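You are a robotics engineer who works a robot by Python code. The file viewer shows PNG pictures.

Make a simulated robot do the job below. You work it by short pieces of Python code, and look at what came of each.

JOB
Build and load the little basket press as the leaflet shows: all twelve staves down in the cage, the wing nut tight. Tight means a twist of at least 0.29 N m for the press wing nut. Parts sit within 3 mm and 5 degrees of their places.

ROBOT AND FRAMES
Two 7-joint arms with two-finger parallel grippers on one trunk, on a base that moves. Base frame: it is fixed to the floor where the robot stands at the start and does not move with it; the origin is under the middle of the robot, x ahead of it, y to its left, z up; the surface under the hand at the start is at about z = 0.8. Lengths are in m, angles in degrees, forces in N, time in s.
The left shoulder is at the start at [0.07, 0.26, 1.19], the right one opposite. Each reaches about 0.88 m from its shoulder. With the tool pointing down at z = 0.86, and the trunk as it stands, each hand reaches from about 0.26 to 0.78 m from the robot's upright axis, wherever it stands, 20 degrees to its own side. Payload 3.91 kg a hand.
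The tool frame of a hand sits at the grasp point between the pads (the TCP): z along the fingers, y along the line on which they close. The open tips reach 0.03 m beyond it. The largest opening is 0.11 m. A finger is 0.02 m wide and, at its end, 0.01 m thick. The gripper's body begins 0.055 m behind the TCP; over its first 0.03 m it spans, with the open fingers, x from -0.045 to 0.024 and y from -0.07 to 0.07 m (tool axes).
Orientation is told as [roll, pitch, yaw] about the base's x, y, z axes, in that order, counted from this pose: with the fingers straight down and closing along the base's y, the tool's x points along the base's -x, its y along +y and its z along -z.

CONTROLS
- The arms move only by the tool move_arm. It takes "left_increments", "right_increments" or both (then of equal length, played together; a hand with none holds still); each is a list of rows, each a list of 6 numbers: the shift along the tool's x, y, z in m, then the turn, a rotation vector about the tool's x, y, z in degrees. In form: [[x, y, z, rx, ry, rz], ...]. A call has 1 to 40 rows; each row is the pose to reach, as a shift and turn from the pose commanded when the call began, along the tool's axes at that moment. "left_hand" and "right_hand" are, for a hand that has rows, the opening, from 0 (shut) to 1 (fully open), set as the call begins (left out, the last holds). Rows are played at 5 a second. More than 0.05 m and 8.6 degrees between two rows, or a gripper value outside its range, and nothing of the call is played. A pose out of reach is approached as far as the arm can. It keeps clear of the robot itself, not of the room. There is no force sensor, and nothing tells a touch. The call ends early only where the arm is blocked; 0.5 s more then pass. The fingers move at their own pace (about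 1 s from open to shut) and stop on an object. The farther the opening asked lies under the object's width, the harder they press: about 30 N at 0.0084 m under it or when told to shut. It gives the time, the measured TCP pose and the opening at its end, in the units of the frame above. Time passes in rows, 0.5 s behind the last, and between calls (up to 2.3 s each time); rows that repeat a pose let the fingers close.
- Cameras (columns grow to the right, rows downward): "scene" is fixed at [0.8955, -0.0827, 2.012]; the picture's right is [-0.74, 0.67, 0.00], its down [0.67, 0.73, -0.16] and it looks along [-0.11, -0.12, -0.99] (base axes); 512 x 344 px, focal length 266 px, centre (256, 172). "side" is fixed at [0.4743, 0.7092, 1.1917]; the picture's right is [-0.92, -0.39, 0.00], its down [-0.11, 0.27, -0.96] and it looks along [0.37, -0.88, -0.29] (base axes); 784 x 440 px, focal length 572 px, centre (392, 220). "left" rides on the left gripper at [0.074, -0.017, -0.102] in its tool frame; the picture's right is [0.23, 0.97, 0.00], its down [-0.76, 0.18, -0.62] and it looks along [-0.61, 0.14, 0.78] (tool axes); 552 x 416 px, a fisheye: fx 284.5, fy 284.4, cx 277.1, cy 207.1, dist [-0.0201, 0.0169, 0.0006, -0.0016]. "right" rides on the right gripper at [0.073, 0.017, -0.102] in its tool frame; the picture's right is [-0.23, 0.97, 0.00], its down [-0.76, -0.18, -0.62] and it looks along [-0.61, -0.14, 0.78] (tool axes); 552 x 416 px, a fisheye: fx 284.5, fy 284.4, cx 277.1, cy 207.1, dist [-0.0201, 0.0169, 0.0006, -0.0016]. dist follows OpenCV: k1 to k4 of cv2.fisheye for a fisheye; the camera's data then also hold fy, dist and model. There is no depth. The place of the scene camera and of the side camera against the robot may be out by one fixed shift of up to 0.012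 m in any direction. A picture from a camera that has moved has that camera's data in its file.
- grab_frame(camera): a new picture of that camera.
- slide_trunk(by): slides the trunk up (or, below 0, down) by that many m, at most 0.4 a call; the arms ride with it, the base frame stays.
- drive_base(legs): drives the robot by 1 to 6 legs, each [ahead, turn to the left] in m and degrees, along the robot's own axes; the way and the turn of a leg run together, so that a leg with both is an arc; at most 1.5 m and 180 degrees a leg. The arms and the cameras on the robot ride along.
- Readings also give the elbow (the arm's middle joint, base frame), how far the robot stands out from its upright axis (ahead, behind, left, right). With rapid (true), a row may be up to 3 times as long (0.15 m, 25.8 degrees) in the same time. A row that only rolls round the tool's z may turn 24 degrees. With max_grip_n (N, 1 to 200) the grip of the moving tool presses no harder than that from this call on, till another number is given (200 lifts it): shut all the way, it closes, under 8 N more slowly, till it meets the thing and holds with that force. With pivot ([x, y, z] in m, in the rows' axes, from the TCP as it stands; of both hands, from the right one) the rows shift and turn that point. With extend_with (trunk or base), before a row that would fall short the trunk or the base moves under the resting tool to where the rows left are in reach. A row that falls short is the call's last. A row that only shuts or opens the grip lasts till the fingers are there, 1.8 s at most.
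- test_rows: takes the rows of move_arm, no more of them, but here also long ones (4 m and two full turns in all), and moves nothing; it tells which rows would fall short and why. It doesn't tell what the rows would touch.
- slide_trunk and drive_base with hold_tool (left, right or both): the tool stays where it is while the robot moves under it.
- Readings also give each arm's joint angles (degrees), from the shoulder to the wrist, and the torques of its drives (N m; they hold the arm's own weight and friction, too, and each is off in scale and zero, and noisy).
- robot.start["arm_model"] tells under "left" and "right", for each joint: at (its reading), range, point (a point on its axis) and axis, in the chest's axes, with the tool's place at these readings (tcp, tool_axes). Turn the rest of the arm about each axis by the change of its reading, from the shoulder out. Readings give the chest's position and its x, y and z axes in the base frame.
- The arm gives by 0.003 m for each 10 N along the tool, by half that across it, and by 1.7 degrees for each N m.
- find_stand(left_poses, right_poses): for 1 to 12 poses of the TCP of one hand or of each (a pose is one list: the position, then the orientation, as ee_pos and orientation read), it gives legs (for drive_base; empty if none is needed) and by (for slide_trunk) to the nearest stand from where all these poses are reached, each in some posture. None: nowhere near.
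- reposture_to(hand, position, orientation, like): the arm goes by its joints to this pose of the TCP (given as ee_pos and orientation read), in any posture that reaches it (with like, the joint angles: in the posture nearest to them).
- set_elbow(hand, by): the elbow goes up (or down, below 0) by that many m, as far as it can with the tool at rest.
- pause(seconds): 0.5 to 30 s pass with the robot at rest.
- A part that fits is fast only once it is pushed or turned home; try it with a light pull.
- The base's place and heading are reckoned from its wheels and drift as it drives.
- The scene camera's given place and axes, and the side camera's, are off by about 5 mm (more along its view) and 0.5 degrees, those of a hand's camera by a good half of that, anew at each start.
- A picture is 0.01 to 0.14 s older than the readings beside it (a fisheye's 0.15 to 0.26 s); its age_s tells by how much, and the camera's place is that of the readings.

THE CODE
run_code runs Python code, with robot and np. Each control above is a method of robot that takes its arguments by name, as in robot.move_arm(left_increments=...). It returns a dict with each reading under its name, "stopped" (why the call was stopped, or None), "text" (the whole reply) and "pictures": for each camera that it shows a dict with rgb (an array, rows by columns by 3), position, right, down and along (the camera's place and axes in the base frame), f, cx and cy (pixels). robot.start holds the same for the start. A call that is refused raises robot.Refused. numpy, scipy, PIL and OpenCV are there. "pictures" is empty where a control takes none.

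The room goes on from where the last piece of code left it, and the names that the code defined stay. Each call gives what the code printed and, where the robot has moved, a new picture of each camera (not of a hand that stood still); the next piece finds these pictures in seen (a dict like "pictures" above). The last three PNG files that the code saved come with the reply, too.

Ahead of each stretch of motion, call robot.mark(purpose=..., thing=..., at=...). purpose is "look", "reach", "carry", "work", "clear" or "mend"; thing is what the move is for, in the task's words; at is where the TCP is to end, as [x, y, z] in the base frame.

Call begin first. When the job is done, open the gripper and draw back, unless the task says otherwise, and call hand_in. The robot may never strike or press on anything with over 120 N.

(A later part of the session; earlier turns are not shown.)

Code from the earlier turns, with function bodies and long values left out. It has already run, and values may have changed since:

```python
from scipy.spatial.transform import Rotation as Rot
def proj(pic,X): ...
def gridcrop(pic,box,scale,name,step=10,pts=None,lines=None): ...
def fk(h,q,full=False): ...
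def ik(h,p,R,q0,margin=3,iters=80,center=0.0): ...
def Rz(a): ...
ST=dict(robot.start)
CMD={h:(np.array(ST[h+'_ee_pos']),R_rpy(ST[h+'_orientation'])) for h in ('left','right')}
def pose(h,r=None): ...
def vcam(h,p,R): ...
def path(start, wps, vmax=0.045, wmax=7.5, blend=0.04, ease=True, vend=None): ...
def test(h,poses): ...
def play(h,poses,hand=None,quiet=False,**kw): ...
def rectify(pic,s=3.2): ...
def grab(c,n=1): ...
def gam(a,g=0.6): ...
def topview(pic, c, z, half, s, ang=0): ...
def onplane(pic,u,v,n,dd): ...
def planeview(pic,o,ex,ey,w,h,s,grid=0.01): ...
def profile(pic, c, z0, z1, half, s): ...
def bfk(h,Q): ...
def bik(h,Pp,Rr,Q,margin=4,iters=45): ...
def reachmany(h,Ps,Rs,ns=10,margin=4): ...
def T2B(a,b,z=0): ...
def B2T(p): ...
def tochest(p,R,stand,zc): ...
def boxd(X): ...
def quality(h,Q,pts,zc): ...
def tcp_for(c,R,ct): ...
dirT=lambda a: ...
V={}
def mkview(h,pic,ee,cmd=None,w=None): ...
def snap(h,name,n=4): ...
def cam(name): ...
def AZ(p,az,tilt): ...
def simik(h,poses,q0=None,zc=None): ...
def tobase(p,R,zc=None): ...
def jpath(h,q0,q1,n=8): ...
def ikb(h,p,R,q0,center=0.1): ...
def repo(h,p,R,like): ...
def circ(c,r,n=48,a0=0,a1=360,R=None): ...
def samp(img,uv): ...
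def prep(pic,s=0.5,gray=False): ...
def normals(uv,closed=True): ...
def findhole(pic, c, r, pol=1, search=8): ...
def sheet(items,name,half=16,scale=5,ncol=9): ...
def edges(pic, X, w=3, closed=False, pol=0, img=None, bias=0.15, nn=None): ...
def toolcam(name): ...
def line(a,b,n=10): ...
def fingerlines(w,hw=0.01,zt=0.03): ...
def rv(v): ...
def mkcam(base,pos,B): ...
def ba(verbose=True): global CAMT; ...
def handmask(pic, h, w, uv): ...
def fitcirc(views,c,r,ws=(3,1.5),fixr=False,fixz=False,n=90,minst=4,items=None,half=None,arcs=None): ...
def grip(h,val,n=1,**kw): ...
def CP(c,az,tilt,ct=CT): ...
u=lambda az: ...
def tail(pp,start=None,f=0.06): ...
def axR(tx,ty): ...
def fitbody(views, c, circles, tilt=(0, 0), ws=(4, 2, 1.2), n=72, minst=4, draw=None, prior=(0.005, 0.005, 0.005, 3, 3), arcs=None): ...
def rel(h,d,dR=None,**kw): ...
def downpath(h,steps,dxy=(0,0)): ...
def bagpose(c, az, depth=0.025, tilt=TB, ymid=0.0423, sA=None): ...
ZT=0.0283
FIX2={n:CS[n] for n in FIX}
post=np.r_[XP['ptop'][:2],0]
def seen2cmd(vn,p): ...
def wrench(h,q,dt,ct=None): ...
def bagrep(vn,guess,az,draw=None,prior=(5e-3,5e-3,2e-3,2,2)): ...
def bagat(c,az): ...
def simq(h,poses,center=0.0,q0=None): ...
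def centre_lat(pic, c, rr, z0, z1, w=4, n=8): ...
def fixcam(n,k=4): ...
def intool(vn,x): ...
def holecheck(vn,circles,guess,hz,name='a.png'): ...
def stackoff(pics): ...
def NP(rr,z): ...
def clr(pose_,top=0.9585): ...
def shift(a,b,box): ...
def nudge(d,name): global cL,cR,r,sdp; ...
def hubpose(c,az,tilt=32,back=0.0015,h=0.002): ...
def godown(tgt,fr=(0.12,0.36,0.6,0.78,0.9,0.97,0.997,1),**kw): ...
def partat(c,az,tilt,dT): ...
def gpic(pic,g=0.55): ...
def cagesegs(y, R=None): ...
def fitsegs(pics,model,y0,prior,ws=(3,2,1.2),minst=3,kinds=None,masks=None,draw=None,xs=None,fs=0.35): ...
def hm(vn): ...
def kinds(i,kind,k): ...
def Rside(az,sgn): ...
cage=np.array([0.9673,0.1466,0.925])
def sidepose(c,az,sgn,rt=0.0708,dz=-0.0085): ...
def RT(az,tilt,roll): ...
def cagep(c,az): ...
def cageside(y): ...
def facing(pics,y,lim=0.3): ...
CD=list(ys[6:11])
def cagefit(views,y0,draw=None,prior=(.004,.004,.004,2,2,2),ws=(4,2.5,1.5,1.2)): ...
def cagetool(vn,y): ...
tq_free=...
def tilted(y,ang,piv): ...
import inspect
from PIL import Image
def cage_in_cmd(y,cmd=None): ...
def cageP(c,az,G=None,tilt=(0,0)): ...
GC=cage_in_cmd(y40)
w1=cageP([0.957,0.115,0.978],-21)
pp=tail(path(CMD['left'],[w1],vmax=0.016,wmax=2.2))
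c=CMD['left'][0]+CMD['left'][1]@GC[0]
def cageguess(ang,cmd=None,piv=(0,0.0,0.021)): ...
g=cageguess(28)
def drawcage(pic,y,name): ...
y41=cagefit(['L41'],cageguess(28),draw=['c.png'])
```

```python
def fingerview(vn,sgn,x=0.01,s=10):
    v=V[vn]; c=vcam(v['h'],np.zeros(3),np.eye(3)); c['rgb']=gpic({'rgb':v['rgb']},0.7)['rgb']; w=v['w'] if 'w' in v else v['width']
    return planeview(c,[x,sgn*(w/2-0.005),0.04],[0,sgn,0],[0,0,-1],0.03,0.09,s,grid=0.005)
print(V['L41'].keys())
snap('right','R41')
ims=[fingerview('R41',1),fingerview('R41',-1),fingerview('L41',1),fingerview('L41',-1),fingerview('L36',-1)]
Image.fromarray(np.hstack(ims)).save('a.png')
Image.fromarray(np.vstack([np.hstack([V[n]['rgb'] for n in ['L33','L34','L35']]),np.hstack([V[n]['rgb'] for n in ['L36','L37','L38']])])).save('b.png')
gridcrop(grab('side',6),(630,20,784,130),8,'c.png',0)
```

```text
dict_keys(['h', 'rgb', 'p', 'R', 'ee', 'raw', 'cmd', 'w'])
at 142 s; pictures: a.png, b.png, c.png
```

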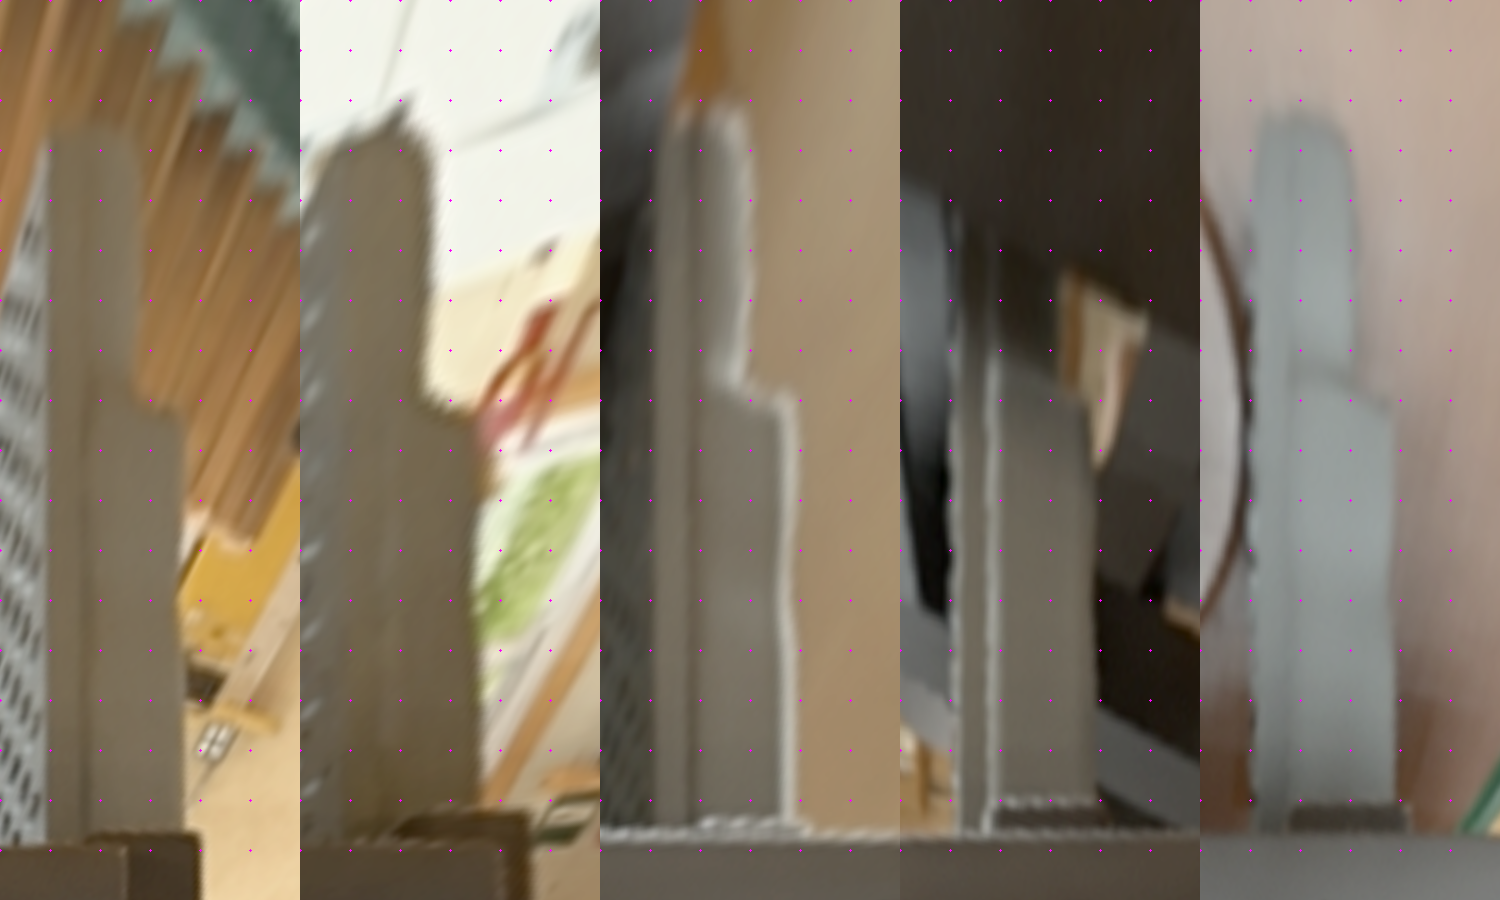

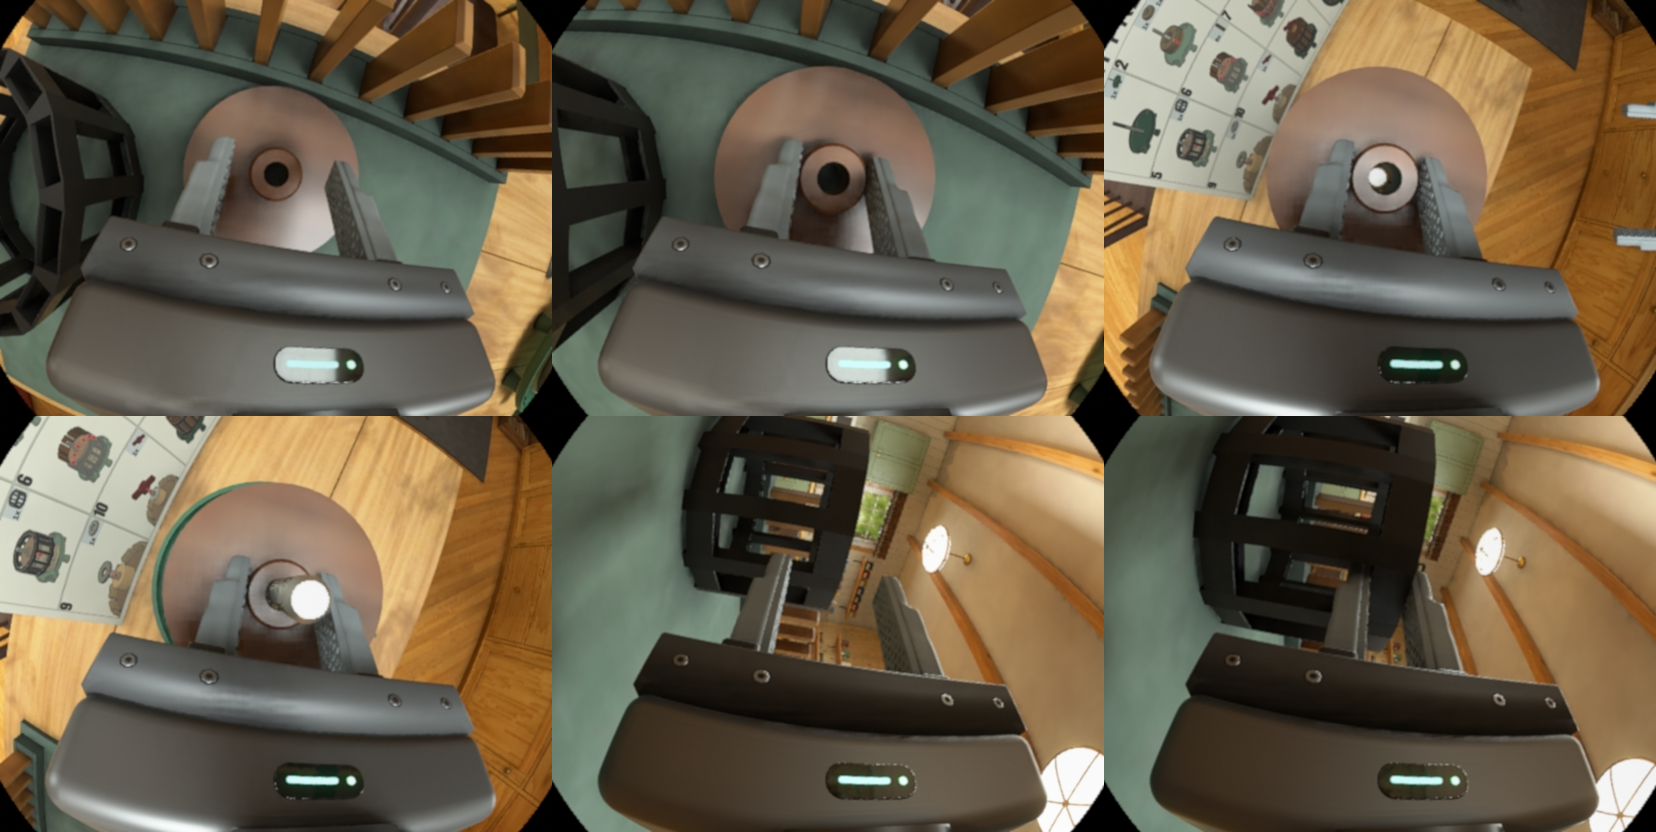

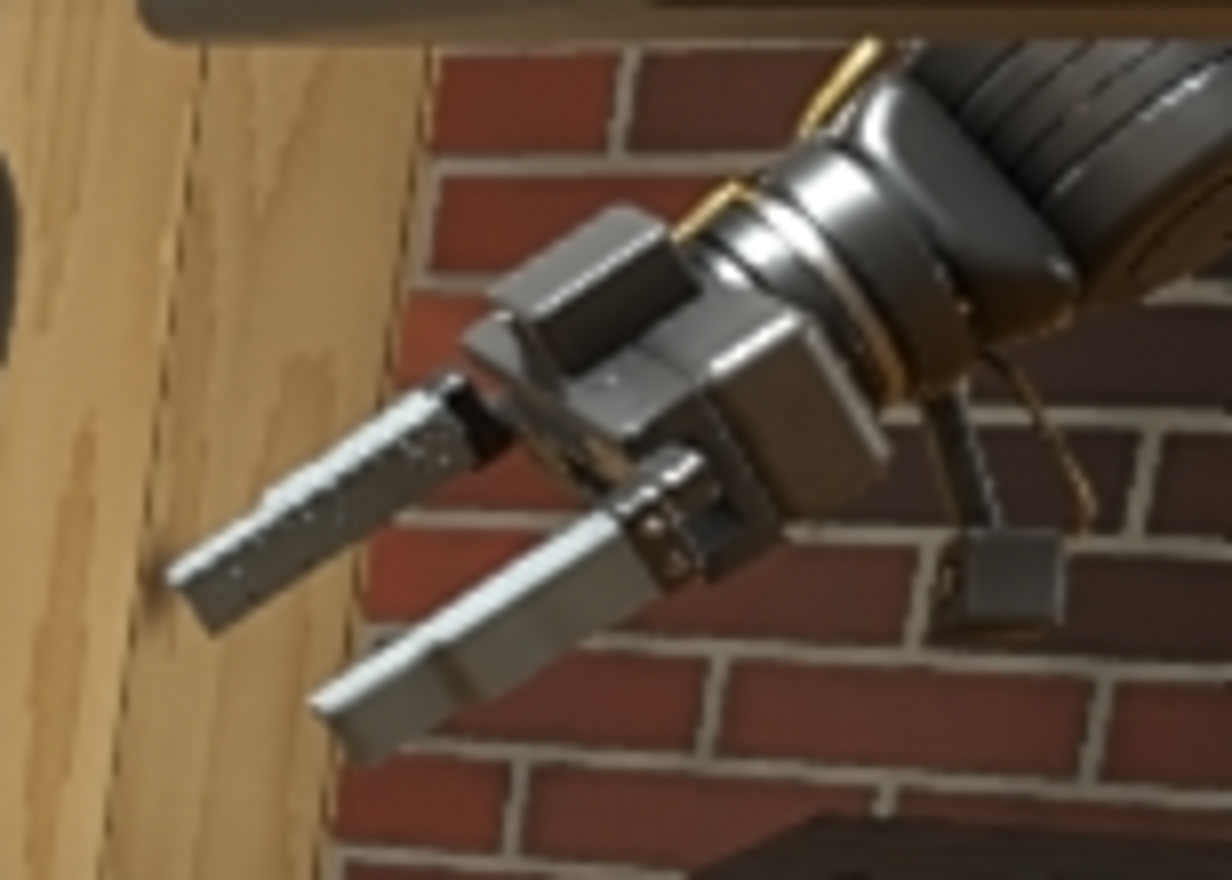

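```python
print(cage,post)
def Rslot(az,sgn,lean=0):
    # az: azimuth of slot from the cage centre; sgn=+1: tool y points to the centre; lean: hand leans outward
    y=-sgn*u(az); z=np.array([0,0,-1.]); R=np.c_[np.cross(y,z),y,z]; return rv(np.radians(lean)*u(az+90))@R
def slotgrip(c,az,sgn,lean=0,dep=0.024,r=0.0853):
    R=Rslot(az,sgn,lean); piv=np.array(c)+r*u(az)+[0,0,-0.010]; return (piv-R@[0,0,ZT-dep+0.010],R)
rng=np.random.default_rng(0); lim=np.array(robot.start['arm_model']['left']['range'])
def sols(p,R,n=25):
    out=[]
    for i in range(n):
        q,e=ikb('left',p,R,rng.uniform(lim[:,0],lim[:,1])*0.8)
        if e<1e-3 and not any(np.abs(q-o).max()<25 for o in out): out.append(q)
    return out
for az in (36.5,66.5,96.5,126.5,156.5,186.5):
  for sgn in (1,-1):
    for zt in (1.175,0.964):
        S=sols(*slotgrip(np.r_[post[:2],zt],az,sgn,4.5),n=14); print(az,sgn,zt,[np.round(s).astype(int).tolist() for s in S][:3])
```

```text
[0.9673 0.1466 0.925 ] [ 0.6372 -0.5574  0.    ]
36.5 1 1.175 [[106, 34, -110, 90, -75, 14, -17], [116, -21, 131, 93, 62, 20, 39]]
36.5 1 0.964 [[92, -17, 135, 79, 50, 6, 43], [31, 7, -16, 79, 50, -113, 161], [70, 32, -86, 72, -74, -11, -35]]
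36.5 -1 1.175 [[103, 35, -105, 90, -79, 12, 162], [116, -21, 131, 93, 62, 20, -141]]
36.5 -1 0.964 [[71, 32, -89, 73, -73, -10, 146], [29, 5, -10, 81, 38, -112, -12], [28, -4, 14, 83, -16, -110, 22]]
66.5 1 1.175 [[108, 35, -110, 104, -73, 10, 25]]
66.5 1 0.964 [[71, 34, -91, 87, -72, -15, 7], [96, -21, 143, 92, 41, 0, 67], [22, -9, 16, 93, -27, -113, -120]]
66.5 -1 1.175 [[114, 33, -121, 105, -64, 13, -152]]
66.5 -1 0.964 [[21, -5, 9, 94, -13, -112, 52], [21, 3, -8, 94, 22, -112, 33], [96, -21, 143, 92, 41, 0, -113]]
96.5 1 1.175 [[109, 30, -110, 110, -73, 8, 66]]
96.5 1 0.964 [[80, 28, -109, 94, -64, -14, 52], [19, 3, -16, 99, 22, -113, -108]]
96.5 -1 1.175 [[116, 27, -123, 111, -62, 11, -112]]
96.5 -1 0.964 [[17, -4, -1, 99, -8, -112, 87], [19, 5, -19, 98, 26, -113, 70]]
126.5 1 1.175 [[108, 22, -109, 107, -74, 8, 100]]
126.5 1 0.964 [[78, 21, -106, 90, -70, -16, 86], [18, -7, -4, 96, -19, -112, -49]]
126.5 -1 1.175 [[110, 22, -112, 107, -72, 9, -79]]
126.5 -1 0.964 [[18, -6, -6, 97, -16, -112, 129], [22, 4, -28, 96, 28, -113, 107]]
156.5 1 1.175 [[108, 14, -111, 96, -75, 12, 128]]
156.5 1 0.964 [[78, 13, -105, 79, -73, -12, 114], [26, -2, -26, 88, 14, -111, -32]]
156.5 -1 1.175 []
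156.5 -1 0.964 [[30, 2, -38, 85, 41, -113, 132], [84, 10, -117, 81, -64, -6, -61]]
186.5 1 1.175 [[106, 7, -111, 79, -79, 16, 147]]
186.5 1 0.964 [[73, 5, -92, 57, -81, -15, 129], [36, -4, -36, 70, 43, -109, -23], [32, -7, -21, 75, 3, -108, 5]]
186.5 -1 1.175 [[108, 6, -116, 80, -73, 20, -30]]
186.5 -1 0.964 [[77, 5, -102, 60, -75, -8, -47], [35, -5, -33, 72, 36, -109, 163]]
at 142 s; pictures: none, as the robot has not moved
```

```python
Rg=axR(y41[4],y41[5]); n=Rg[:,2]; azd=np.degrees(np.arctan2(n[1],n[0])); ang=np.degrees(np.arccos(n[2])); print(azd,ang)
E=y41[:3]-0.114*n+0.0868*(Rg@u(azd)); print(E)
p0,R0_=CMD['left']; hoop=p0+R0_@[0,0,0.021]; Rend=Rside(-20.2,1); w=Rot.from_matrix(Rend@R0_.T).as_rotvec()
def arc(s):
    hp=E+rv(-np.radians(ang*s)*u(azd+90))@(hoop-E); R=rv(w*s)@R0_; return (hp-R@[0,0,0.021],R)
dz=0.9168-arc(1)[0][2]; print(arc(1),dz)
pp=[(arc(s)[0]+[0,0,dz*s],arc(s)[1]) for s in (0.04,0.14,0.29,0.45,0.61,0.75,0.86,0.94,0.985,0.999,1)]
print(test('left',pp))
robot.mark(purpose='mend',thing='cage',at=[float(x) for x in pp[-1][0]])
play('left',pp)
snap('left','L42'); fixcam('side')
y42=cagefit(['L42'],np.r_[CMD['left'][0][:2]+0.099*u(-20.2)[:2],0.925,-20.2,0,0],draw=['a.png'])
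print(wrench('left',ST['left_joint angles'],np.array(ST['left_joint torques'])-np.array(tq_free),ct=(0,0,0.02)))
```

```text
-18.732405535572966 20.043479431187166
[0.9962 0.1019 0.8157]
(array([0.8201, 0.1651, 0.9202]), array([[ 0.3453,  0.    ,  0.9385],
       [ 0.9385,  0.    , -0.3453],
       [ 0.    ,  1.    , -0.    ]])) -0.0033980817842415023
every row is in reach
t=144.7 stopped=None
 left p=[0.8182 0.1647 0.9179] rpy=[90.5, 0.1, -110.2] w=0.0198 err mm=[-1.9 -0.4  1.1] deg=[-0.1 -0.5 -0. ]
   q=[-53.3, 11.0, 7.7, 72.6, 66.0, 29.2, -21.7] tq=[-13.82, 5.33, 4.15, 4.49, 3.56, 0.66, -0.13]
cage ['L42'] [  0.9109   0.1324   0.9284 -18.8836  -0.5132  -1.129 ] 0.28 103
(array([ 5.2373,  0.4527, -9.3932]), array([-0.0808, -0.445 , -0.3332]), array([ 0.5743,  0.521 , -0.4476, -0.4074,  0.052 ,  0.0128,  0.015 ]))
at 145 s; pictures: scene, left, side, a.png
```

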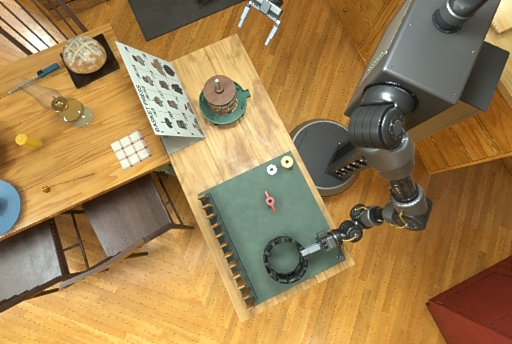

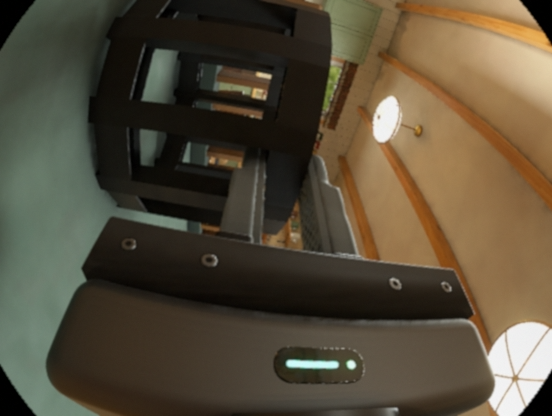

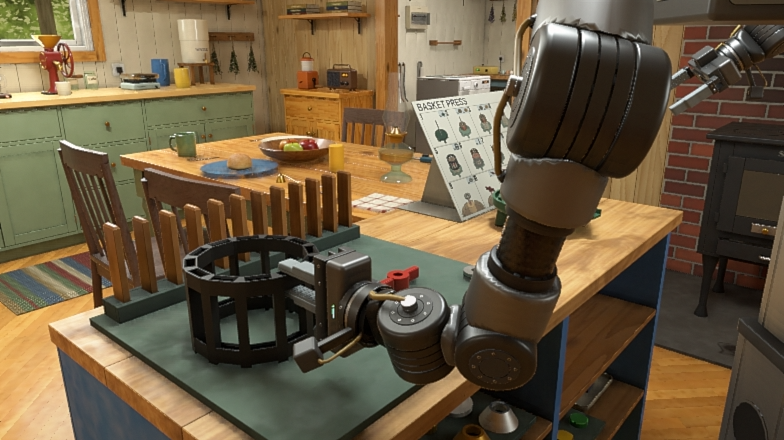

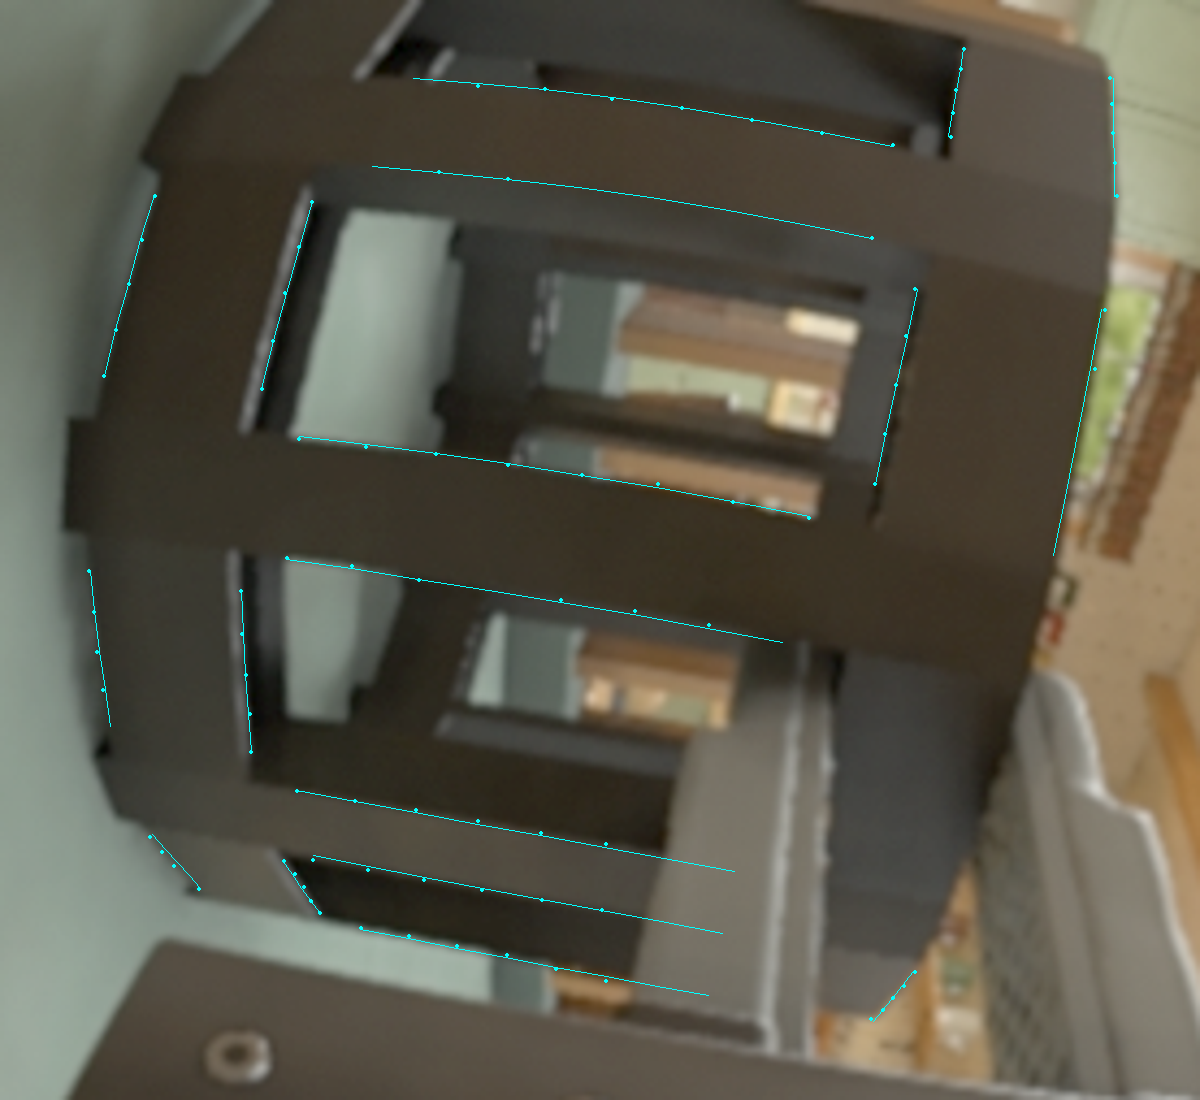

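```python
LOG=[]
def upd(r):
    for k,v in r.items():
        if k not in('pictures','text'): ST[k]=v
    LOG.append({k:ST[k] for k in ('time_s','left_joint angles','left_joint torques','left_width','left_ee_pos')}); return r
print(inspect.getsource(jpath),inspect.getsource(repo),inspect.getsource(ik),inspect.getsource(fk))
cage2=np.array([0.9115,0.1322,0.925]); PH2=-18.9
for az in (PH2+180,PH2+210,PH2+240):
    p,R=slotgrip(cage2,az,1); print(az,[np.round(s).astype(int).tolist() for s in sols(p+[0,0,0.05],R,20)])
```

```text
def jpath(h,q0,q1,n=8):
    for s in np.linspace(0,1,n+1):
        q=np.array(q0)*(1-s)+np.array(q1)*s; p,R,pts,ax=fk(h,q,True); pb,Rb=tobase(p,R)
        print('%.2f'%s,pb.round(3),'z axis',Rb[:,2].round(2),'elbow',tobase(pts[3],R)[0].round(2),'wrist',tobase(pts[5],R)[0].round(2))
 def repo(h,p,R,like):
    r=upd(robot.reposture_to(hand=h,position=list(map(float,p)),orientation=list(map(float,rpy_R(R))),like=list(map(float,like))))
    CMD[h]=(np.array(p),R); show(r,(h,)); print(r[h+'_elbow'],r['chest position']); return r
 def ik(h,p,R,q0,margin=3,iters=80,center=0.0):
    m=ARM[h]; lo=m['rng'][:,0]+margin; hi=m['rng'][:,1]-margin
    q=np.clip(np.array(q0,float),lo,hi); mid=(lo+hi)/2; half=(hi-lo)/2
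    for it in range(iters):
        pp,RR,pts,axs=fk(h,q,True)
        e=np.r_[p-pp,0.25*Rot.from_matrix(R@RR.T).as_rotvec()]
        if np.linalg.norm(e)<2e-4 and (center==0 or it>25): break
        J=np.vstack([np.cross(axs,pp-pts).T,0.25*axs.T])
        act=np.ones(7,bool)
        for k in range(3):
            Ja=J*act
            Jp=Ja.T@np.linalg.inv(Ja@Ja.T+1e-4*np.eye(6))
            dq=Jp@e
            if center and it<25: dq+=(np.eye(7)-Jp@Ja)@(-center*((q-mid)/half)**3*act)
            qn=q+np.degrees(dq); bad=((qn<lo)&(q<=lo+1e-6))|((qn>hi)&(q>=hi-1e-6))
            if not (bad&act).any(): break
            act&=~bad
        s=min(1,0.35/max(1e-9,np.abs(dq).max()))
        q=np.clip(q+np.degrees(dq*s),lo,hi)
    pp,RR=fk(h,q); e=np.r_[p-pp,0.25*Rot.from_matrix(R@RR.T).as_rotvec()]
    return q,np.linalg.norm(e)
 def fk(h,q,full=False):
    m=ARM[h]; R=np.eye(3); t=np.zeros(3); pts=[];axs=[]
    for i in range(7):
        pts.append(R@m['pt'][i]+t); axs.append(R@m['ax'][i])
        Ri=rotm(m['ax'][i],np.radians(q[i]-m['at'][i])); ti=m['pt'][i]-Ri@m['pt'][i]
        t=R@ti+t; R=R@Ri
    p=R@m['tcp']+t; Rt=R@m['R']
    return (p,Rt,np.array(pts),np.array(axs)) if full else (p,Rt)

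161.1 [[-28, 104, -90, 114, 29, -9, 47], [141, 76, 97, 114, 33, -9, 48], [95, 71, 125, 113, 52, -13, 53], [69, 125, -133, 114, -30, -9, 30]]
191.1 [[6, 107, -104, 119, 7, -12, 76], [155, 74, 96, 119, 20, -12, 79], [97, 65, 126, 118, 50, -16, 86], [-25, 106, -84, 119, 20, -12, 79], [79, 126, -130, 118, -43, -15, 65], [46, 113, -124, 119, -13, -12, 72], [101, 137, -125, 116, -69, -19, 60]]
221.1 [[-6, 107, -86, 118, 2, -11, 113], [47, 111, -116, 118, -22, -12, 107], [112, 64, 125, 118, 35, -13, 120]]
at 145 s; pictures: none, as the robot has not moved
```

```python
p0,R0_=CMD['left']
ret=(p0-0.035*R0_[:,2]+[0,0,0.0],R0_)
up=(p0-0.06*R0_[:,2]+[0,0,0.07],rv(np.radians(20)*u(-20.2+90))@R0_)
qa=simq('left',path(CMD['left'],[ret,up]))[-1][:7]; print(qa)
for az in (PH2+180,PH2+210):
  ph,Rh=slotgrip(cage2,az,1); ph=ph+[0,0,0.05]
  for like in ([-25,106,-84,119,20,-12,60],[6,107,-104,119,7,-12,60],[-45,100,-70,119,35,-10,60]):
    qb,e=ikb('left',ph,Rh,like,center=0); print(az,qb.round(),e); jpath('left',qa,qb,6)
```

```text
[-65.5     25.9382 -21.1642  90.4291  83.5      3.7671 -24.5424]
161.1 [-27. 104. -91. 114.  29.  -9.  47.] 2.5151035492885652e-05
0.00 [0.771 0.172 0.941] z axis [ 0.92 -0.31 -0.24] elbow [0.57 0.3  1.23] wrist [0.6  0.23 0.99]
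0.17 [0.77  0.071 0.895] z axis [ 0.72 -0.57 -0.41] elbow [0.65 0.27 1.22] wrist [0.63 0.18 0.97]
0.33 [0.751 0.011 0.872] z axis [ 0.44 -0.71 -0.55] elbow [0.73 0.23 1.23] wrist [0.67 0.15 0.98]
0.50 [ 0.738 -0.002  0.864] z axis [ 0.17 -0.69 -0.7 ] elbow [0.8  0.19 1.26] wrist [0.71 0.13 1.  ]
0.67 [0.748 0.028 0.874] z axis [-0.   -0.54 -0.84] elbow [0.85 0.14 1.31] wrist [0.75 0.13 1.03]
0.83 [0.783 0.087 0.91 ] z axis [-0.06 -0.29 -0.96] elbow [0.88 0.1  1.37] wrist [0.79 0.14 1.09]
1.00 [0.831 0.16  0.979] z axis [ 0. -0. -1.] elbow [0.89 0.06 1.45] wrist [0.83 0.16 1.17]
161.1 [   4.  105. -112.  114.   17.   -8.   43.] 3.209847976635066e-05
0.00 [0.771 0.172 0.941] z axis [ 0.92 -0.31 -0.24] elbow [0.57 0.3  1.23] wrist [0.6  0.23 0.99]
0.17 [0.758 0.03  0.88 ] z axis [ 0.67 -0.62 -0.4 ] elbow [0.66 0.26 1.2 ] wrist [0.63 0.15 0.96]
0.33 [ 0.729 -0.054  0.856] z axis [ 0.33 -0.78 -0.53] elbow [0.74 0.2  1.2 ] wrist [0.67 0.09 0.96]
0.50 [ 0.718 -0.068  0.851] z axis [ 0.04 -0.74 -0.67] elbow [0.81 0.15 1.24] wrist [0.71 0.07 0.98]
0.67 [ 0.743 -0.026  0.864] z axis [-0.1  -0.56 -0.83] elbow [0.86 0.11 1.3 ] wrist [0.76 0.08 1.02]
0.83 [0.793 0.055 0.906] z axis [-0.08 -0.29 -0.95] elbow [0.88 0.1  1.38] wrist [0.81 0.11 1.09]
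1.00 [0.831 0.16  0.979] z axis [ 0.  0. -1.] elbow [0.87 0.1  1.47] wrist [0.83 0.16 1.17]
161.1 [-49. 104. -76. 114.  36. -10.  49.] 1.3982656861030507e-06
0.00 [0.771 0.172 0.941] z axis [ 0.92 -0.31 -0.24] elbow [0.57 0.3  1.23] wrist [0.6  0.23 0.99]
0.17 [0.78  0.099 0.909] z axis [ 0.74 -0.53 -0.4 ] elbow [0.65 0.28 1.24] wrist [0.64 0.2  0.99]
0.33 [0.772 0.055 0.89 ] z axis [ 0.51 -0.65 -0.56] elbow [0.73 0.25 1.25] wrist [0.68 0.18 1.  ]
0.50 [0.762 0.045 0.883] z axis [ 0.26 -0.64 -0.72] elbow [0.79 0.21 1.28] wrist [0.71 0.17 1.02]
0.67 [0.765 0.067 0.891] z axis [ 0.08 -0.51 -0.86] elbow [0.85 0.16 1.33] wrist [0.75 0.16 1.05]
0.83 [0.788 0.11  0.921] z axis [-0.02 -0.28 -0.96] elbow [0.88 0.1  1.38] wrist [0.79 0.16 1.1 ]
1.00 [0.831 0.16  0.979] z axis [ 0.  0. -1.] elbow [0.9  0.04 1.44] wrist [0.83 0.16 1.17]
191.1 [-24. 106. -85. 119.  19. -12.  79.] 9.758559937311956e-06
0.00 [0.771 0.172 0.941] z axis [ 0.92 -0.31 -0.24] elbow [0.57 0.3  1.23] wrist [0.6  0.23 0.99]
0.17 [0.775 0.061 0.894] z axis [ 0.71 -0.57 -0.41] elbow [0.66 0.27 1.22] wrist [0.64 0.17 0.97]
0.33 [ 0.759 -0.011  0.872] z axis [ 0.43 -0.72 -0.55] elbow [0.74 0.23 1.23] wrist [0.68 0.13 0.98]
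0.50 [ 0.744 -0.033  0.866] z axis [ 0.16 -0.7  -0.69] elbow [0.81 0.18 1.26] wrist [0.71 0.1  1.  ]
0.67 [ 0.75  -0.01   0.878] z axis [-0.02 -0.54 -0.84] elbow [0.86 0.13 1.31] wrist [0.75 0.09 1.04]
0.83 [0.783 0.044 0.913] z axis [-0.07 -0.29 -0.95] elbow [0.88 0.09 1.38] wrist [0.8  0.1  1.09]
1.00 [0.828 0.116 0.979] z axis [ 0. -0. -1.] elbow [0.89 0.06 1.47] wrist [0.83 0.12 1.17]
191.1 [   7.  107. -104.  119.    7.  -12.   76.] 1.636232362733211e-06
0.00 [0.771 0.172 0.941] z axis [ 0.92 -0.31 -0.24] elbow [0.57 0.3  1.23] wrist [0.6  0.23 0.99]
0.17 [0.763 0.02  0.879] z axis [ 0.67 -0.63 -0.41] elbow [0.66 0.26 1.2 ] wrist [0.64 0.14 0.96]
0.33 [ 0.735 -0.075  0.857] z axis [ 0.32 -0.79 -0.52] elbow [0.75 0.2  1.2 ] wrist [0.67 0.07 0.96]
0.50 [ 0.721 -0.099  0.856] z axis [ 0.03 -0.75 -0.66] elbow [0.82 0.15 1.24] wrist [0.72 0.04 0.98]
0.67 [ 0.743 -0.063  0.87 ] z axis [-0.11 -0.56 -0.82] elbow [0.86 0.11 1.3 ] wrist [0.76 0.04 1.03]
0.83 [0.791 0.014 0.91 ] z axis [-0.09 -0.29 -0.95] elbow [0.88 0.09 1.39] wrist [0.81 0.07 1.09]
1.00 [0.828 0.116 0.979] z axis [-0. -0. -1.] elbow [0.87 0.11 1.48] wrist [0.83 0.12 1.17]
191.1 [-47. 107. -71. 118.  29. -13.  81.] 1.3111390068735183e-06
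0.00 [0.771 0.172 0.941] z axis [ 0.92 -0.31 -0.24] elbow [0.57 0.3  1.23] wrist [0.6  0.23 0.99]
0.17 [0.786 0.089 0.909] z axis [ 0.74 -0.54 -0.4 ] elbow [0.66 0.28 1.23] wrist [0.65 0.19 0.98]
0.33 [0.779 0.034 0.89 ] z axis [ 0.5  -0.67 -0.56] elbow [0.74 0.25 1.25] wrist [0.69 0.16 1.  ]
0.50 [0.769 0.015 0.884] z axis [ 0.25 -0.66 -0.71] elbow [0.8  0.2  1.29] wrist [0.72 0.14 1.02]
0.67 [0.769 0.029 0.893] z axis [ 0.06 -0.52 -0.85] elbow [0.85 0.14 1.33] wrist [0.76 0.13 1.05]
0.83 [0.789 0.067 0.922] z axis [-0.03 -0.28 -0.96] elbow [0.89 0.08 1.39] wrist [0.79 0.12 1.1 ]
1.00 [0.828 0.116 0.979] z axis [ 0.  0. -1.] elbow [0.9  0.02 1.45] wrist [0.83 0.12 1.17]
at 145 s; pictures: none, as the robot has not moved
```

```python
AZG=PH2+210
ph,Rh=slotgrip(cage2,AZG,1); hov=(ph+[0,0,0.05],Rh)
def mixR(Ra,Rb,s): return rv(s*Rot.from_matrix(Rb@Ra.T).as_rotvec())@Ra
W=[(p0-0.035*R0_[:,2],R0_),(p0-0.03*R0_[:,2]+[0,-0.01,0.045],mixR(R0_,Rh,0.3)),(hov[0]+[-0.01,0.005,0.01],mixR(R0_,Rh,0.85)),hov]
pp=path(CMD['left'],W,vmax=0.03,wmax=7.5,blend=0.015); print(len(pp)); print(test('left',pp)); 
Q=simq('left',pp,center=0.05); print(Q.round())
def cW(c,az,lean=4.5): return slotgrip(c,az,1,lean)
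W2=[(ph,Rh),cW(cage2+[0,0,0.05],AZG),cW([0.88,-0.08,1.06],165),cW([0.76,-0.33,1.16],125),cW([0.68,-0.47,1.18],104),cW(np.r_[post[:2],1.18],96.5),cW(np.r_[post[:2],0.964],96.5)]
p2=path(hov,W2,vmax=0.06,wmax=10); print(len(p2)); print(test('left',pp+p2)); print(simq('left',p2,center=0.05,q0=Q[-1][:7]).round())
```

```text
16
every row is in reach
[[-54.   6.  15.  75.  58.  34. -26.   0.]
 [-57.   3.  17.  80.  52.  34. -30.   0.]
 [-63.   3.  17.  91.  45.  24. -34.   0.]
 [-64.  -4.  30. 101.  25.  17. -41.   0.]
 [-64.  -9.  40. 108.  10.   7. -43.   0.]
 [-63. -11.  47. 114.  -1.  -4. -41.   0.]
 [-62. -11.  53. 119. -11. -15. -36.   0.]
 [-59. -10.  60. 122. -24. -25. -29.   0.]
 [-57.  -7.  66. 124. -38. -33. -17.   0.]
 [-58.  -1.  69. 126. -52. -39.  -1.   0.]
 [-61.   9.  67. 127. -63. -40.  18.   0.]
 [-65.  19.  64. 126. -70. -38.  35.   0.]
 [-66.  26.  65. 124. -80. -33.  48.   0.]
 [-66.  31.  63. 120. -84. -29.  53.   0.]
 [-66.  34.  61. 116. -84. -25.  55.   0.]
 [-66.  36.  60. 114. -84. -24.  55.   0.]]
18
left hand would fall short: row 19, 20, 21, 22, 23, 24, 25, 26, 27, 28, 29, 30, 31, 32, 33, 34 (row 19: joint 1, 5 at its end (1 is at the shoulder); short by 0.058 m and 8.0 degrees; another posture of the arm reaches the last pose; with extend_with the robot looks for a place from which the rows are in reach)
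[[-66.  37.  56. 112. -81. -25.  54.   0.]
 [-66.  36.  59. 120. -84. -28.  59.   0.]
 [-66.  43.  56. 128. -84. -28.  65.   0.]
 [-66.  55.  52. 134. -84. -27.  76.   0.]
 [-66.  70.  49. 141. -84. -24.  88.   0.]
 [-66.  82.  51. 144. -84. -16.  93.   0.]
 [-43. 145. -31. 144.  -0. -19.  82.   0.]
 [-39. 146. -15. 144. -14. -13.  87.   0.]
 [-37. 146.   1. 144. -27.  -8.  90.   0.]
 [-43. 142.  24. 141. -44.  -3.  91.   0.]
 [-48. 145.  34. 134. -47.   3.  85.   0.]
 [-56. 146.  48. 125. -56.   7.  78.   0.]
 [-66. 146.  62. 116. -65.   8.  69.   0.]
 [-66. 146.  52. 115. -52.   4.  65.   0.]
 [-66. 146.  41. 116. -40.  -1.  62.   0.]
 [-66. 146.  33. 117. -30.  -3.  59.   0.]
 [-66. 146.  28. 117. -25.  -5.  58.   0.]
 [-66. 146.  33. 119. -34.  -8.  60.   0.]]
at 145 s; pictures: scene, side
```

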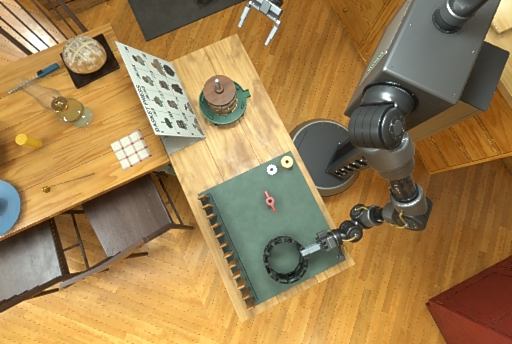

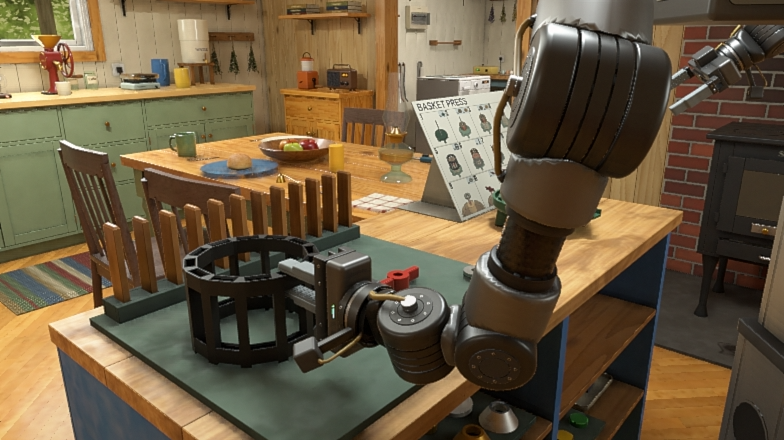

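```python
def elb(q):
    p,R,pts,ax=fk('left',q,True); return tobase(pts[3],R)[0]
for AZG in (PH2+180,PH2+210):
  ph,Rh=slotgrip(cage2,AZG,1); hov=(ph+[0,0,0.05],Rh)
  for azp in (66.5,96.5):
    f=lambda s: AZG+(azp-AZG)*s
    W2=[(ph,Rh),cW(cage2+[0,0,0.05],AZG),cW([0.90,-0.08,1.04],f(0.28)),cW([0.78,-0.33,1.15],f(0.7)),cW([0.69,-0.47,1.18],f(0.92)),cW(np.r_[post[:2],1.18],azp),cW(np.r_[post[:2],0.964],azp)]
    p2=path(hov,W2,vmax=0.03,wmax=5)
    # backwards from the post
    qe,e=ikb('left',*p2[-1],[80,28,-109,94,-64,-14,52],center=0.1)
    Qb=simq('left',p2[::-1]+[hov],center=0.03,q0=qe); print(AZG,azp,'back'); print(Qb[::4].round()); print(Qb[-1].round(),elb(Qb[-1][:7]),Qb[:,7].max())
```

```text
161.1 66.5 back
[[  77.   33. -103.   88.  -65.  -11.   11.    0.]
 [  88.   35. -103.   97.  -72.   -5.   18.    0.]
 [ 106.   36. -108.  105.  -74.    8.   26.    0.]
 [ 111.   53. -110.  124.  -77.    6.   38.    0.]
 [ 108.   73. -107.  137.  -84.    1.   47.    0.]
 [  90.   93.  -97.  141.  -83.   -9.   49.    0.]
 [  49.  110.  -87.  134.  -50.  -17.   39.    0.]
 [  29.  114. -106.  126.  -11.  -17.   33.    0.]
 [   2.  101. -112.  112.   21.  -11.   44.    0.]]
[  -7.  104. -105.  114.   21.   -8.   45.    0.] [0.8782 0.0892 1.4645] 6.559158774169363e-05
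161.1 96.5 back
[[  77.   29. -104.   94.  -68.  -16.   50.    0.]
 [  89.   30. -105.  103.  -72.   -8.   59.    0.]
 [ 107.   31. -109.  110.  -73.    6.   66.    0.]
 [ 112.   46. -112.  129.  -75.    4.   75.    0.]
 [ 110.   65. -111.  142.  -81.   -1.   80.    0.]
 [ 136.   84. -146.  144.  -79.  -10.   73.    0.]
 [  64.  106.  -93.  138.  -63.  -19.   57.    0.]
 [  37.  114. -104.  129.  -22.  -20.   40.    0.]
 [  12.  106. -117.  117.   18.  -13.   40.    0.]]
[  -6.  105. -105.  114.   21.   -8.   45.    0.] [0.8777 0.0904 1.465 ] 0.0057616898125598575
191.1 66.5 back
[[  77.   33. -103.   88.  -65.  -11.   11.    0.]
 [  87.   35. -103.   97.  -72.   -5.   18.    0.]
 [ 105.   36. -108.  104.  -74.    8.   26.    0.]
 [ 111.   52. -110.  124.  -77.    6.   42.    0.]
 [ 109.   69. -107.  138.  -83.    1.   59.    0.]
 [ 109.   84. -115.  144.  -84.   -7.   69.    0.]
 [  73.   98.  -91.  142.  -75.  -17.   72.    0.]
 [  39.  108.  -87.  135.  -43.  -23.   68.    0.]
 [  19.  110. -100.  128.   -9.  -23.   68.    0.]
 [  -1.  104.  -99.  117.   10.  -13.   77.    0.]]
[ -3. 106. -98. 119.  11. -12.  77.   0.] [0.8765 0.0885 1.4743] 0.0008367871824354361
191.1 96.5 back
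[[  77.   29. -104.   94.  -68.  -16.   50.    0.]
 [  89.   30. -105.  103.  -72.   -8.   59.    0.]
 [ 107.   31. -109.  111.  -74.    6.   66.    0.]
 [ 112.   46. -112.  130.  -75.    4.   81.    0.]
 [ 110.   65. -112.  144.  -81.   -2.   93.    0.]
 [ 131.   83. -146.  144.  -77.  -13.   92.    0.]
 [  47.  104.  -85.  137.  -56.  -23.   82.    0.]
 [  23.  110. -100.  129.  -14.  -24.   72.    0.]
 [   1.  104. -101.  117.    9.  -12.   77.    0.]]
[ -2. 106. -99. 119.  11. -12.  77.   0.] [0.8756 0.0908 1.4748] 0.008269626221190577
at 145 s; pictures: none, as the robot has not moved
```

```python
AZG=PH2+210; ph,Rh=slotgrip(cage2,AZG,1)
for dz,pit,yaw in ((0.10,0,0),(0.10,20,0),(0.12,0,20)):
    up=(p0-0.045*R0_[:,2]+[0,0,dz],Rz(yaw)@rv(np.radians(pit)*u(-20.2+90))@R0_)
    qa=simq('left',path(CMD['left'],[ret,up]),center=0.02)[-1]; print(dz,pit,yaw,qa.round())
    for like in ([0,106,-100,119,10,-12,77],[46,113,-124,119,-13,-12,72]):
        qb,e=ikb('left',ph+[0,0,0.07],Rh,like,center=0); print(qb.round()); jpath('left',qa[:7],qb,5)
azp=96.5; f=lambda s: AZG+(azp-AZG)*s
W2=[(ph,Rh),cW(cage2+[0,0,0.05],AZG),cW([0.925,-0.08,1.06],f(0.28)),cW([0.87,-0.31,1.14],f(0.62)),cW([0.75,-0.48,1.18],f(0.88)),cW(np.r_[post[:2],1.18],azp),cW(np.r_[post[:2],0.964],azp)]
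p2=path((ph+[0,0,0.05],Rh),W2,vmax=0.03,wmax=5)
for q0 in ([0,106,-100,119,10,-12,77],[46,113,-124,119,-13,-12,72]):
  for c in (0,0.05): print(simq('left',p2,center=c,q0=q0)[::5].round())
```

```text
0.1 0 0 [-65. -10.  36. 102.  27.  34. -43.   0.]
[  -0.  109. -100.  121.   10.  -11.   76.]
0.00 [0.778 0.181 1.017] z axis [ 0.94 -0.35  0.  ] elbow [0.37 0.26 1.22] wrist [0.6  0.25 1.02]
0.20 [ 0.777 -0.1    0.955] z axis [ 0.6  -0.8  -0.05] elbow [0.53 0.25 1.15] wrist [0.66 0.05 0.96]
0.40 [ 0.675 -0.243  0.946] z axis [ 0.05 -0.99 -0.14] elbow [0.68 0.2  1.14] wrist [ 0.67 -0.05  0.97]
0.60 [ 0.622 -0.211  0.915] z axis [-0.36 -0.82 -0.45] elbow [0.81 0.14 1.21] wrist [ 0.69 -0.06  1.  ]
0.80 [ 0.7   -0.071  0.905] z axis [-0.35 -0.44 -0.83] elbow [0.88 0.09 1.34] wrist [0.77 0.01 1.06]
1.00 [0.828 0.116 0.999] z axis [ 0.  0. -1.] elbow [0.87 0.09 1.5 ] wrist [0.83 0.12 1.19]
[  44.  116. -120.  121.  -16.  -11.   72.]
0.00 [0.778 0.181 1.017] z axis [ 0.94 -0.35  0.  ] elbow [0.37 0.26 1.22] wrist [0.6  0.25 1.02]
0.20 [ 0.758 -0.189  0.963] z axis [ 0.48 -0.88  0.04] elbow [0.55 0.21 1.11] wrist [ 0.67 -0.02  0.96]
0.40 [ 0.627 -0.345  0.989] z axis [-0.23 -0.97 -0.01] elbow [0.72 0.12 1.11] wrist [ 0.67 -0.16  0.99]
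0.60 [ 0.617 -0.288  0.947] z axis [-0.55 -0.7  -0.45] elbow [0.85 0.06 1.22] wrist [ 0.72 -0.16  1.03]
0.80 [ 0.761 -0.121  0.936] z axis [-0.3  -0.35 -0.89] elbow [0.89 0.08 1.38] wrist [ 0.82 -0.05  1.1 ]
1.00 [0.828 0.116 0.999] z axis [ 0.  0. -1.] elbow [0.82 0.19 1.49] wrist [0.83 0.12 1.19]
0.1 20 0 [-64. -17.  58. 114. -10.  12. -49.   0.]
[  -0.  109. -100.  121.   10.  -11.   76.]
0.00 [0.778 0.181 1.017] z axis [ 0.88 -0.32 -0.34] elbow [0.33 0.24 1.22] wrist [0.61 0.24 1.08]
0.20 [ 0.778 -0.122  0.963] z axis [ 0.5  -0.83 -0.26] elbow [0.5  0.25 1.14] wrist [0.68 0.04 1.01]
0.40 [ 0.66  -0.272  0.962] z axis [-0.06 -0.96 -0.26] elbow [0.66 0.2  1.13] wrist [ 0.67 -0.09  1.01]
0.60 [ 0.596 -0.233  0.925] z axis [-0.42 -0.75 -0.5 ] elbow [0.8  0.14 1.2 ] wrist [ 0.68 -0.09  1.02]
0.80 [ 0.681 -0.082  0.904] z axis [-0.37 -0.39 -0.85] elbow [0.88 0.09 1.33] wrist [ 0.75 -0.01  1.06]
1.00 [0.828 0.116 0.999] z axis [ 0.  0. -1.] elbow [0.87 0.09 1.5 ] wrist [0.83 0.12 1.19]
[  44.  116. -120.  121.  -16.  -11.   72.]
0.00 [0.778 0.181 1.017] z axis [ 0.88 -0.32 -0.34] elbow [0.33 0.24 1.22] wrist [0.61 0.24 1.08]
0.20 [ 0.754 -0.21   0.977] z axis [ 0.36 -0.92 -0.16] elbow [0.52 0.21 1.11] wrist [ 0.69 -0.04  1.01]
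0.40 [ 0.606 -0.365  1.012] z axis [-0.33 -0.94 -0.13] elbow [0.7  0.11 1.1 ] wrist [ 0.67 -0.19  1.04]
0.60 [ 0.59  -0.302  0.96 ] z axis [-0.58 -0.62 -0.52] elbow [0.84 0.05 1.2 ] wrist [ 0.7  -0.18  1.06]
0.80 [ 0.748 -0.13   0.938] z axis [-0.3  -0.3  -0.91] elbow [0.89 0.08 1.37] wrist [ 0.81 -0.07  1.11]
1.00 [0.828 0.116 0.999] z axis [ 0.  0. -1.] elbow [0.82 0.19 1.49] wrist [0.83 0.12 1.19]
0.12 0 20 [-65.  -9.  24. 113.  50.  12. -48.   0.]
[  -0.  109. -100.  121.   10.  -11.   76.]
0.00 [0.778 0.181 1.037] z axis [ 1. -0.  0.] elbow [0.37 0.26 1.22] wrist [0.59 0.18 1.04]
0.20 [ 0.779 -0.095  0.97 ] z axis [ 0.77 -0.62 -0.13] elbow [0.53 0.25 1.15] wrist [0.63 0.02 0.99]
0.40 [ 0.679 -0.239  0.957] z axis [ 0.22 -0.95 -0.22] elbow [0.68 0.2  1.15] wrist [ 0.64 -0.06  1.  ]
0.60 [ 0.624 -0.21   0.923] z axis [-0.24 -0.84 -0.48] elbow [0.81 0.14 1.21] wrist [ 0.67 -0.05  1.01]
0.80 [ 0.7   -0.072  0.91 ] z axis [-0.29 -0.46 -0.84] elbow [0.88 0.09 1.34] wrist [0.75 0.02 1.07]
1.00 [0.828 0.116 0.999] z axis [ 0.  0. -1.] elbow [0.87 0.09 1.5 ] wrist [0.83 0.12 1.19]
[  44.  116. -120.  121.  -16.  -11.   72.]
0.00 [0.778 0.181 1.037] z axis [ 1. -0.  0.] elbow [0.37 0.26 1.22] wrist [0.59 0.18 1.04]
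0.20 [ 0.761 -0.186  0.979] z axis [ 0.67 -0.74 -0.06] elbow [0.55 0.21 1.11] wrist [ 0.63 -0.05  0.99]
0.40 [ 0.628 -0.344  1.   ] z axis [-0.05 -1.   -0.07] elbow [0.72 0.12 1.11] wrist [ 0.64 -0.15  1.01]
0.60 [ 0.614 -0.29   0.954] z axis [-0.45 -0.76 -0.46] elbow [0.85 0.06 1.22] wrist [ 0.7  -0.14  1.04]
0.80 [ 0.758 -0.123  0.938] z axis [-0.25 -0.39 -0.89] elbow [0.89 0.08 1.38] wrist [ 0.81 -0.05  1.11]
1.00 [0.828 0.116 0.999] z axis [ 0.  0. -1.] elbow [0.82 0.19 1.49] wrist [0.83 0.12 1.19]
[[   0.  104. -100.  117.   10.  -13.   77.    0.]
 [   2.  112.  -81.  130.  -10.  -21.   74.    0.]
 [  -4.  112.  -38.  135.  -44.  -15.   80.    0.]
 [ -35.  120.   12.  132.  -54.   -2.   78.    0.]
 [ -47.  141.   28.  123.  -47.    8.   73.    0.]
 [ -66.  146.   60.  114.  -62.    8.   66.    0.]
 [ -66.  146.   33.  116.  -31.   -3.   60.    0.]]
[[ -5. 104. -97. 117.  11. -13.  77.   0.]
 [ -3. 113. -78. 130.  -7. -21.  74.   0.]
 [  1. 109. -39. 135. -48. -15.  81.   0.]
 [-33. 123.   7. 132. -49.  -2.  78.   0.]
 [-47. 140.  29. 123. -48.   8.  73.   0.]
 [-66. 146.  60. 114. -62.   8.  66.   0.]
 [-66. 146.  33. 116. -31.  -3.  60.   0.]]
[[  47.  111. -127.  117.  -11.  -13.   72.    0.]
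 [  44.  113. -102.  130.  -33.  -21.   73.    0.]
 [  45.  100.  -67.  136.  -69.  -14.   81.    0.]
 [ -36.  118.   15.  132.  -57.   -2.   78.    0.]
 [ -48.  140.   31.  123.  -49.    8.   73.    0.]
 [ -66.  146.   60.  114.  -62.    8.   66.    0.]
 [ -66.  146.   33.  116.  -31.   -3.   60.    0.]]
[[  33.  108. -120.  117.   -4.  -12.   74.    0.]
 [   3.  112.  -81.  130.  -10.  -21.   74.    0.]
 [   2.  109.  -40.  135.  -49.  -15.   81.    0.]
 [ -33.  123.    7.  132.  -49.   -2.   78.    0.]
 [ -47.  140.   29.  123.  -48.    8.   73.    0.]
 [ -66.  146.   60.  114.  -62.    8.   66.    0.]
 [ -66.  146.   33.  116.  -31.   -3.   60.    0.]]
at 145 s; pictures: none, as the robot has not moved
```

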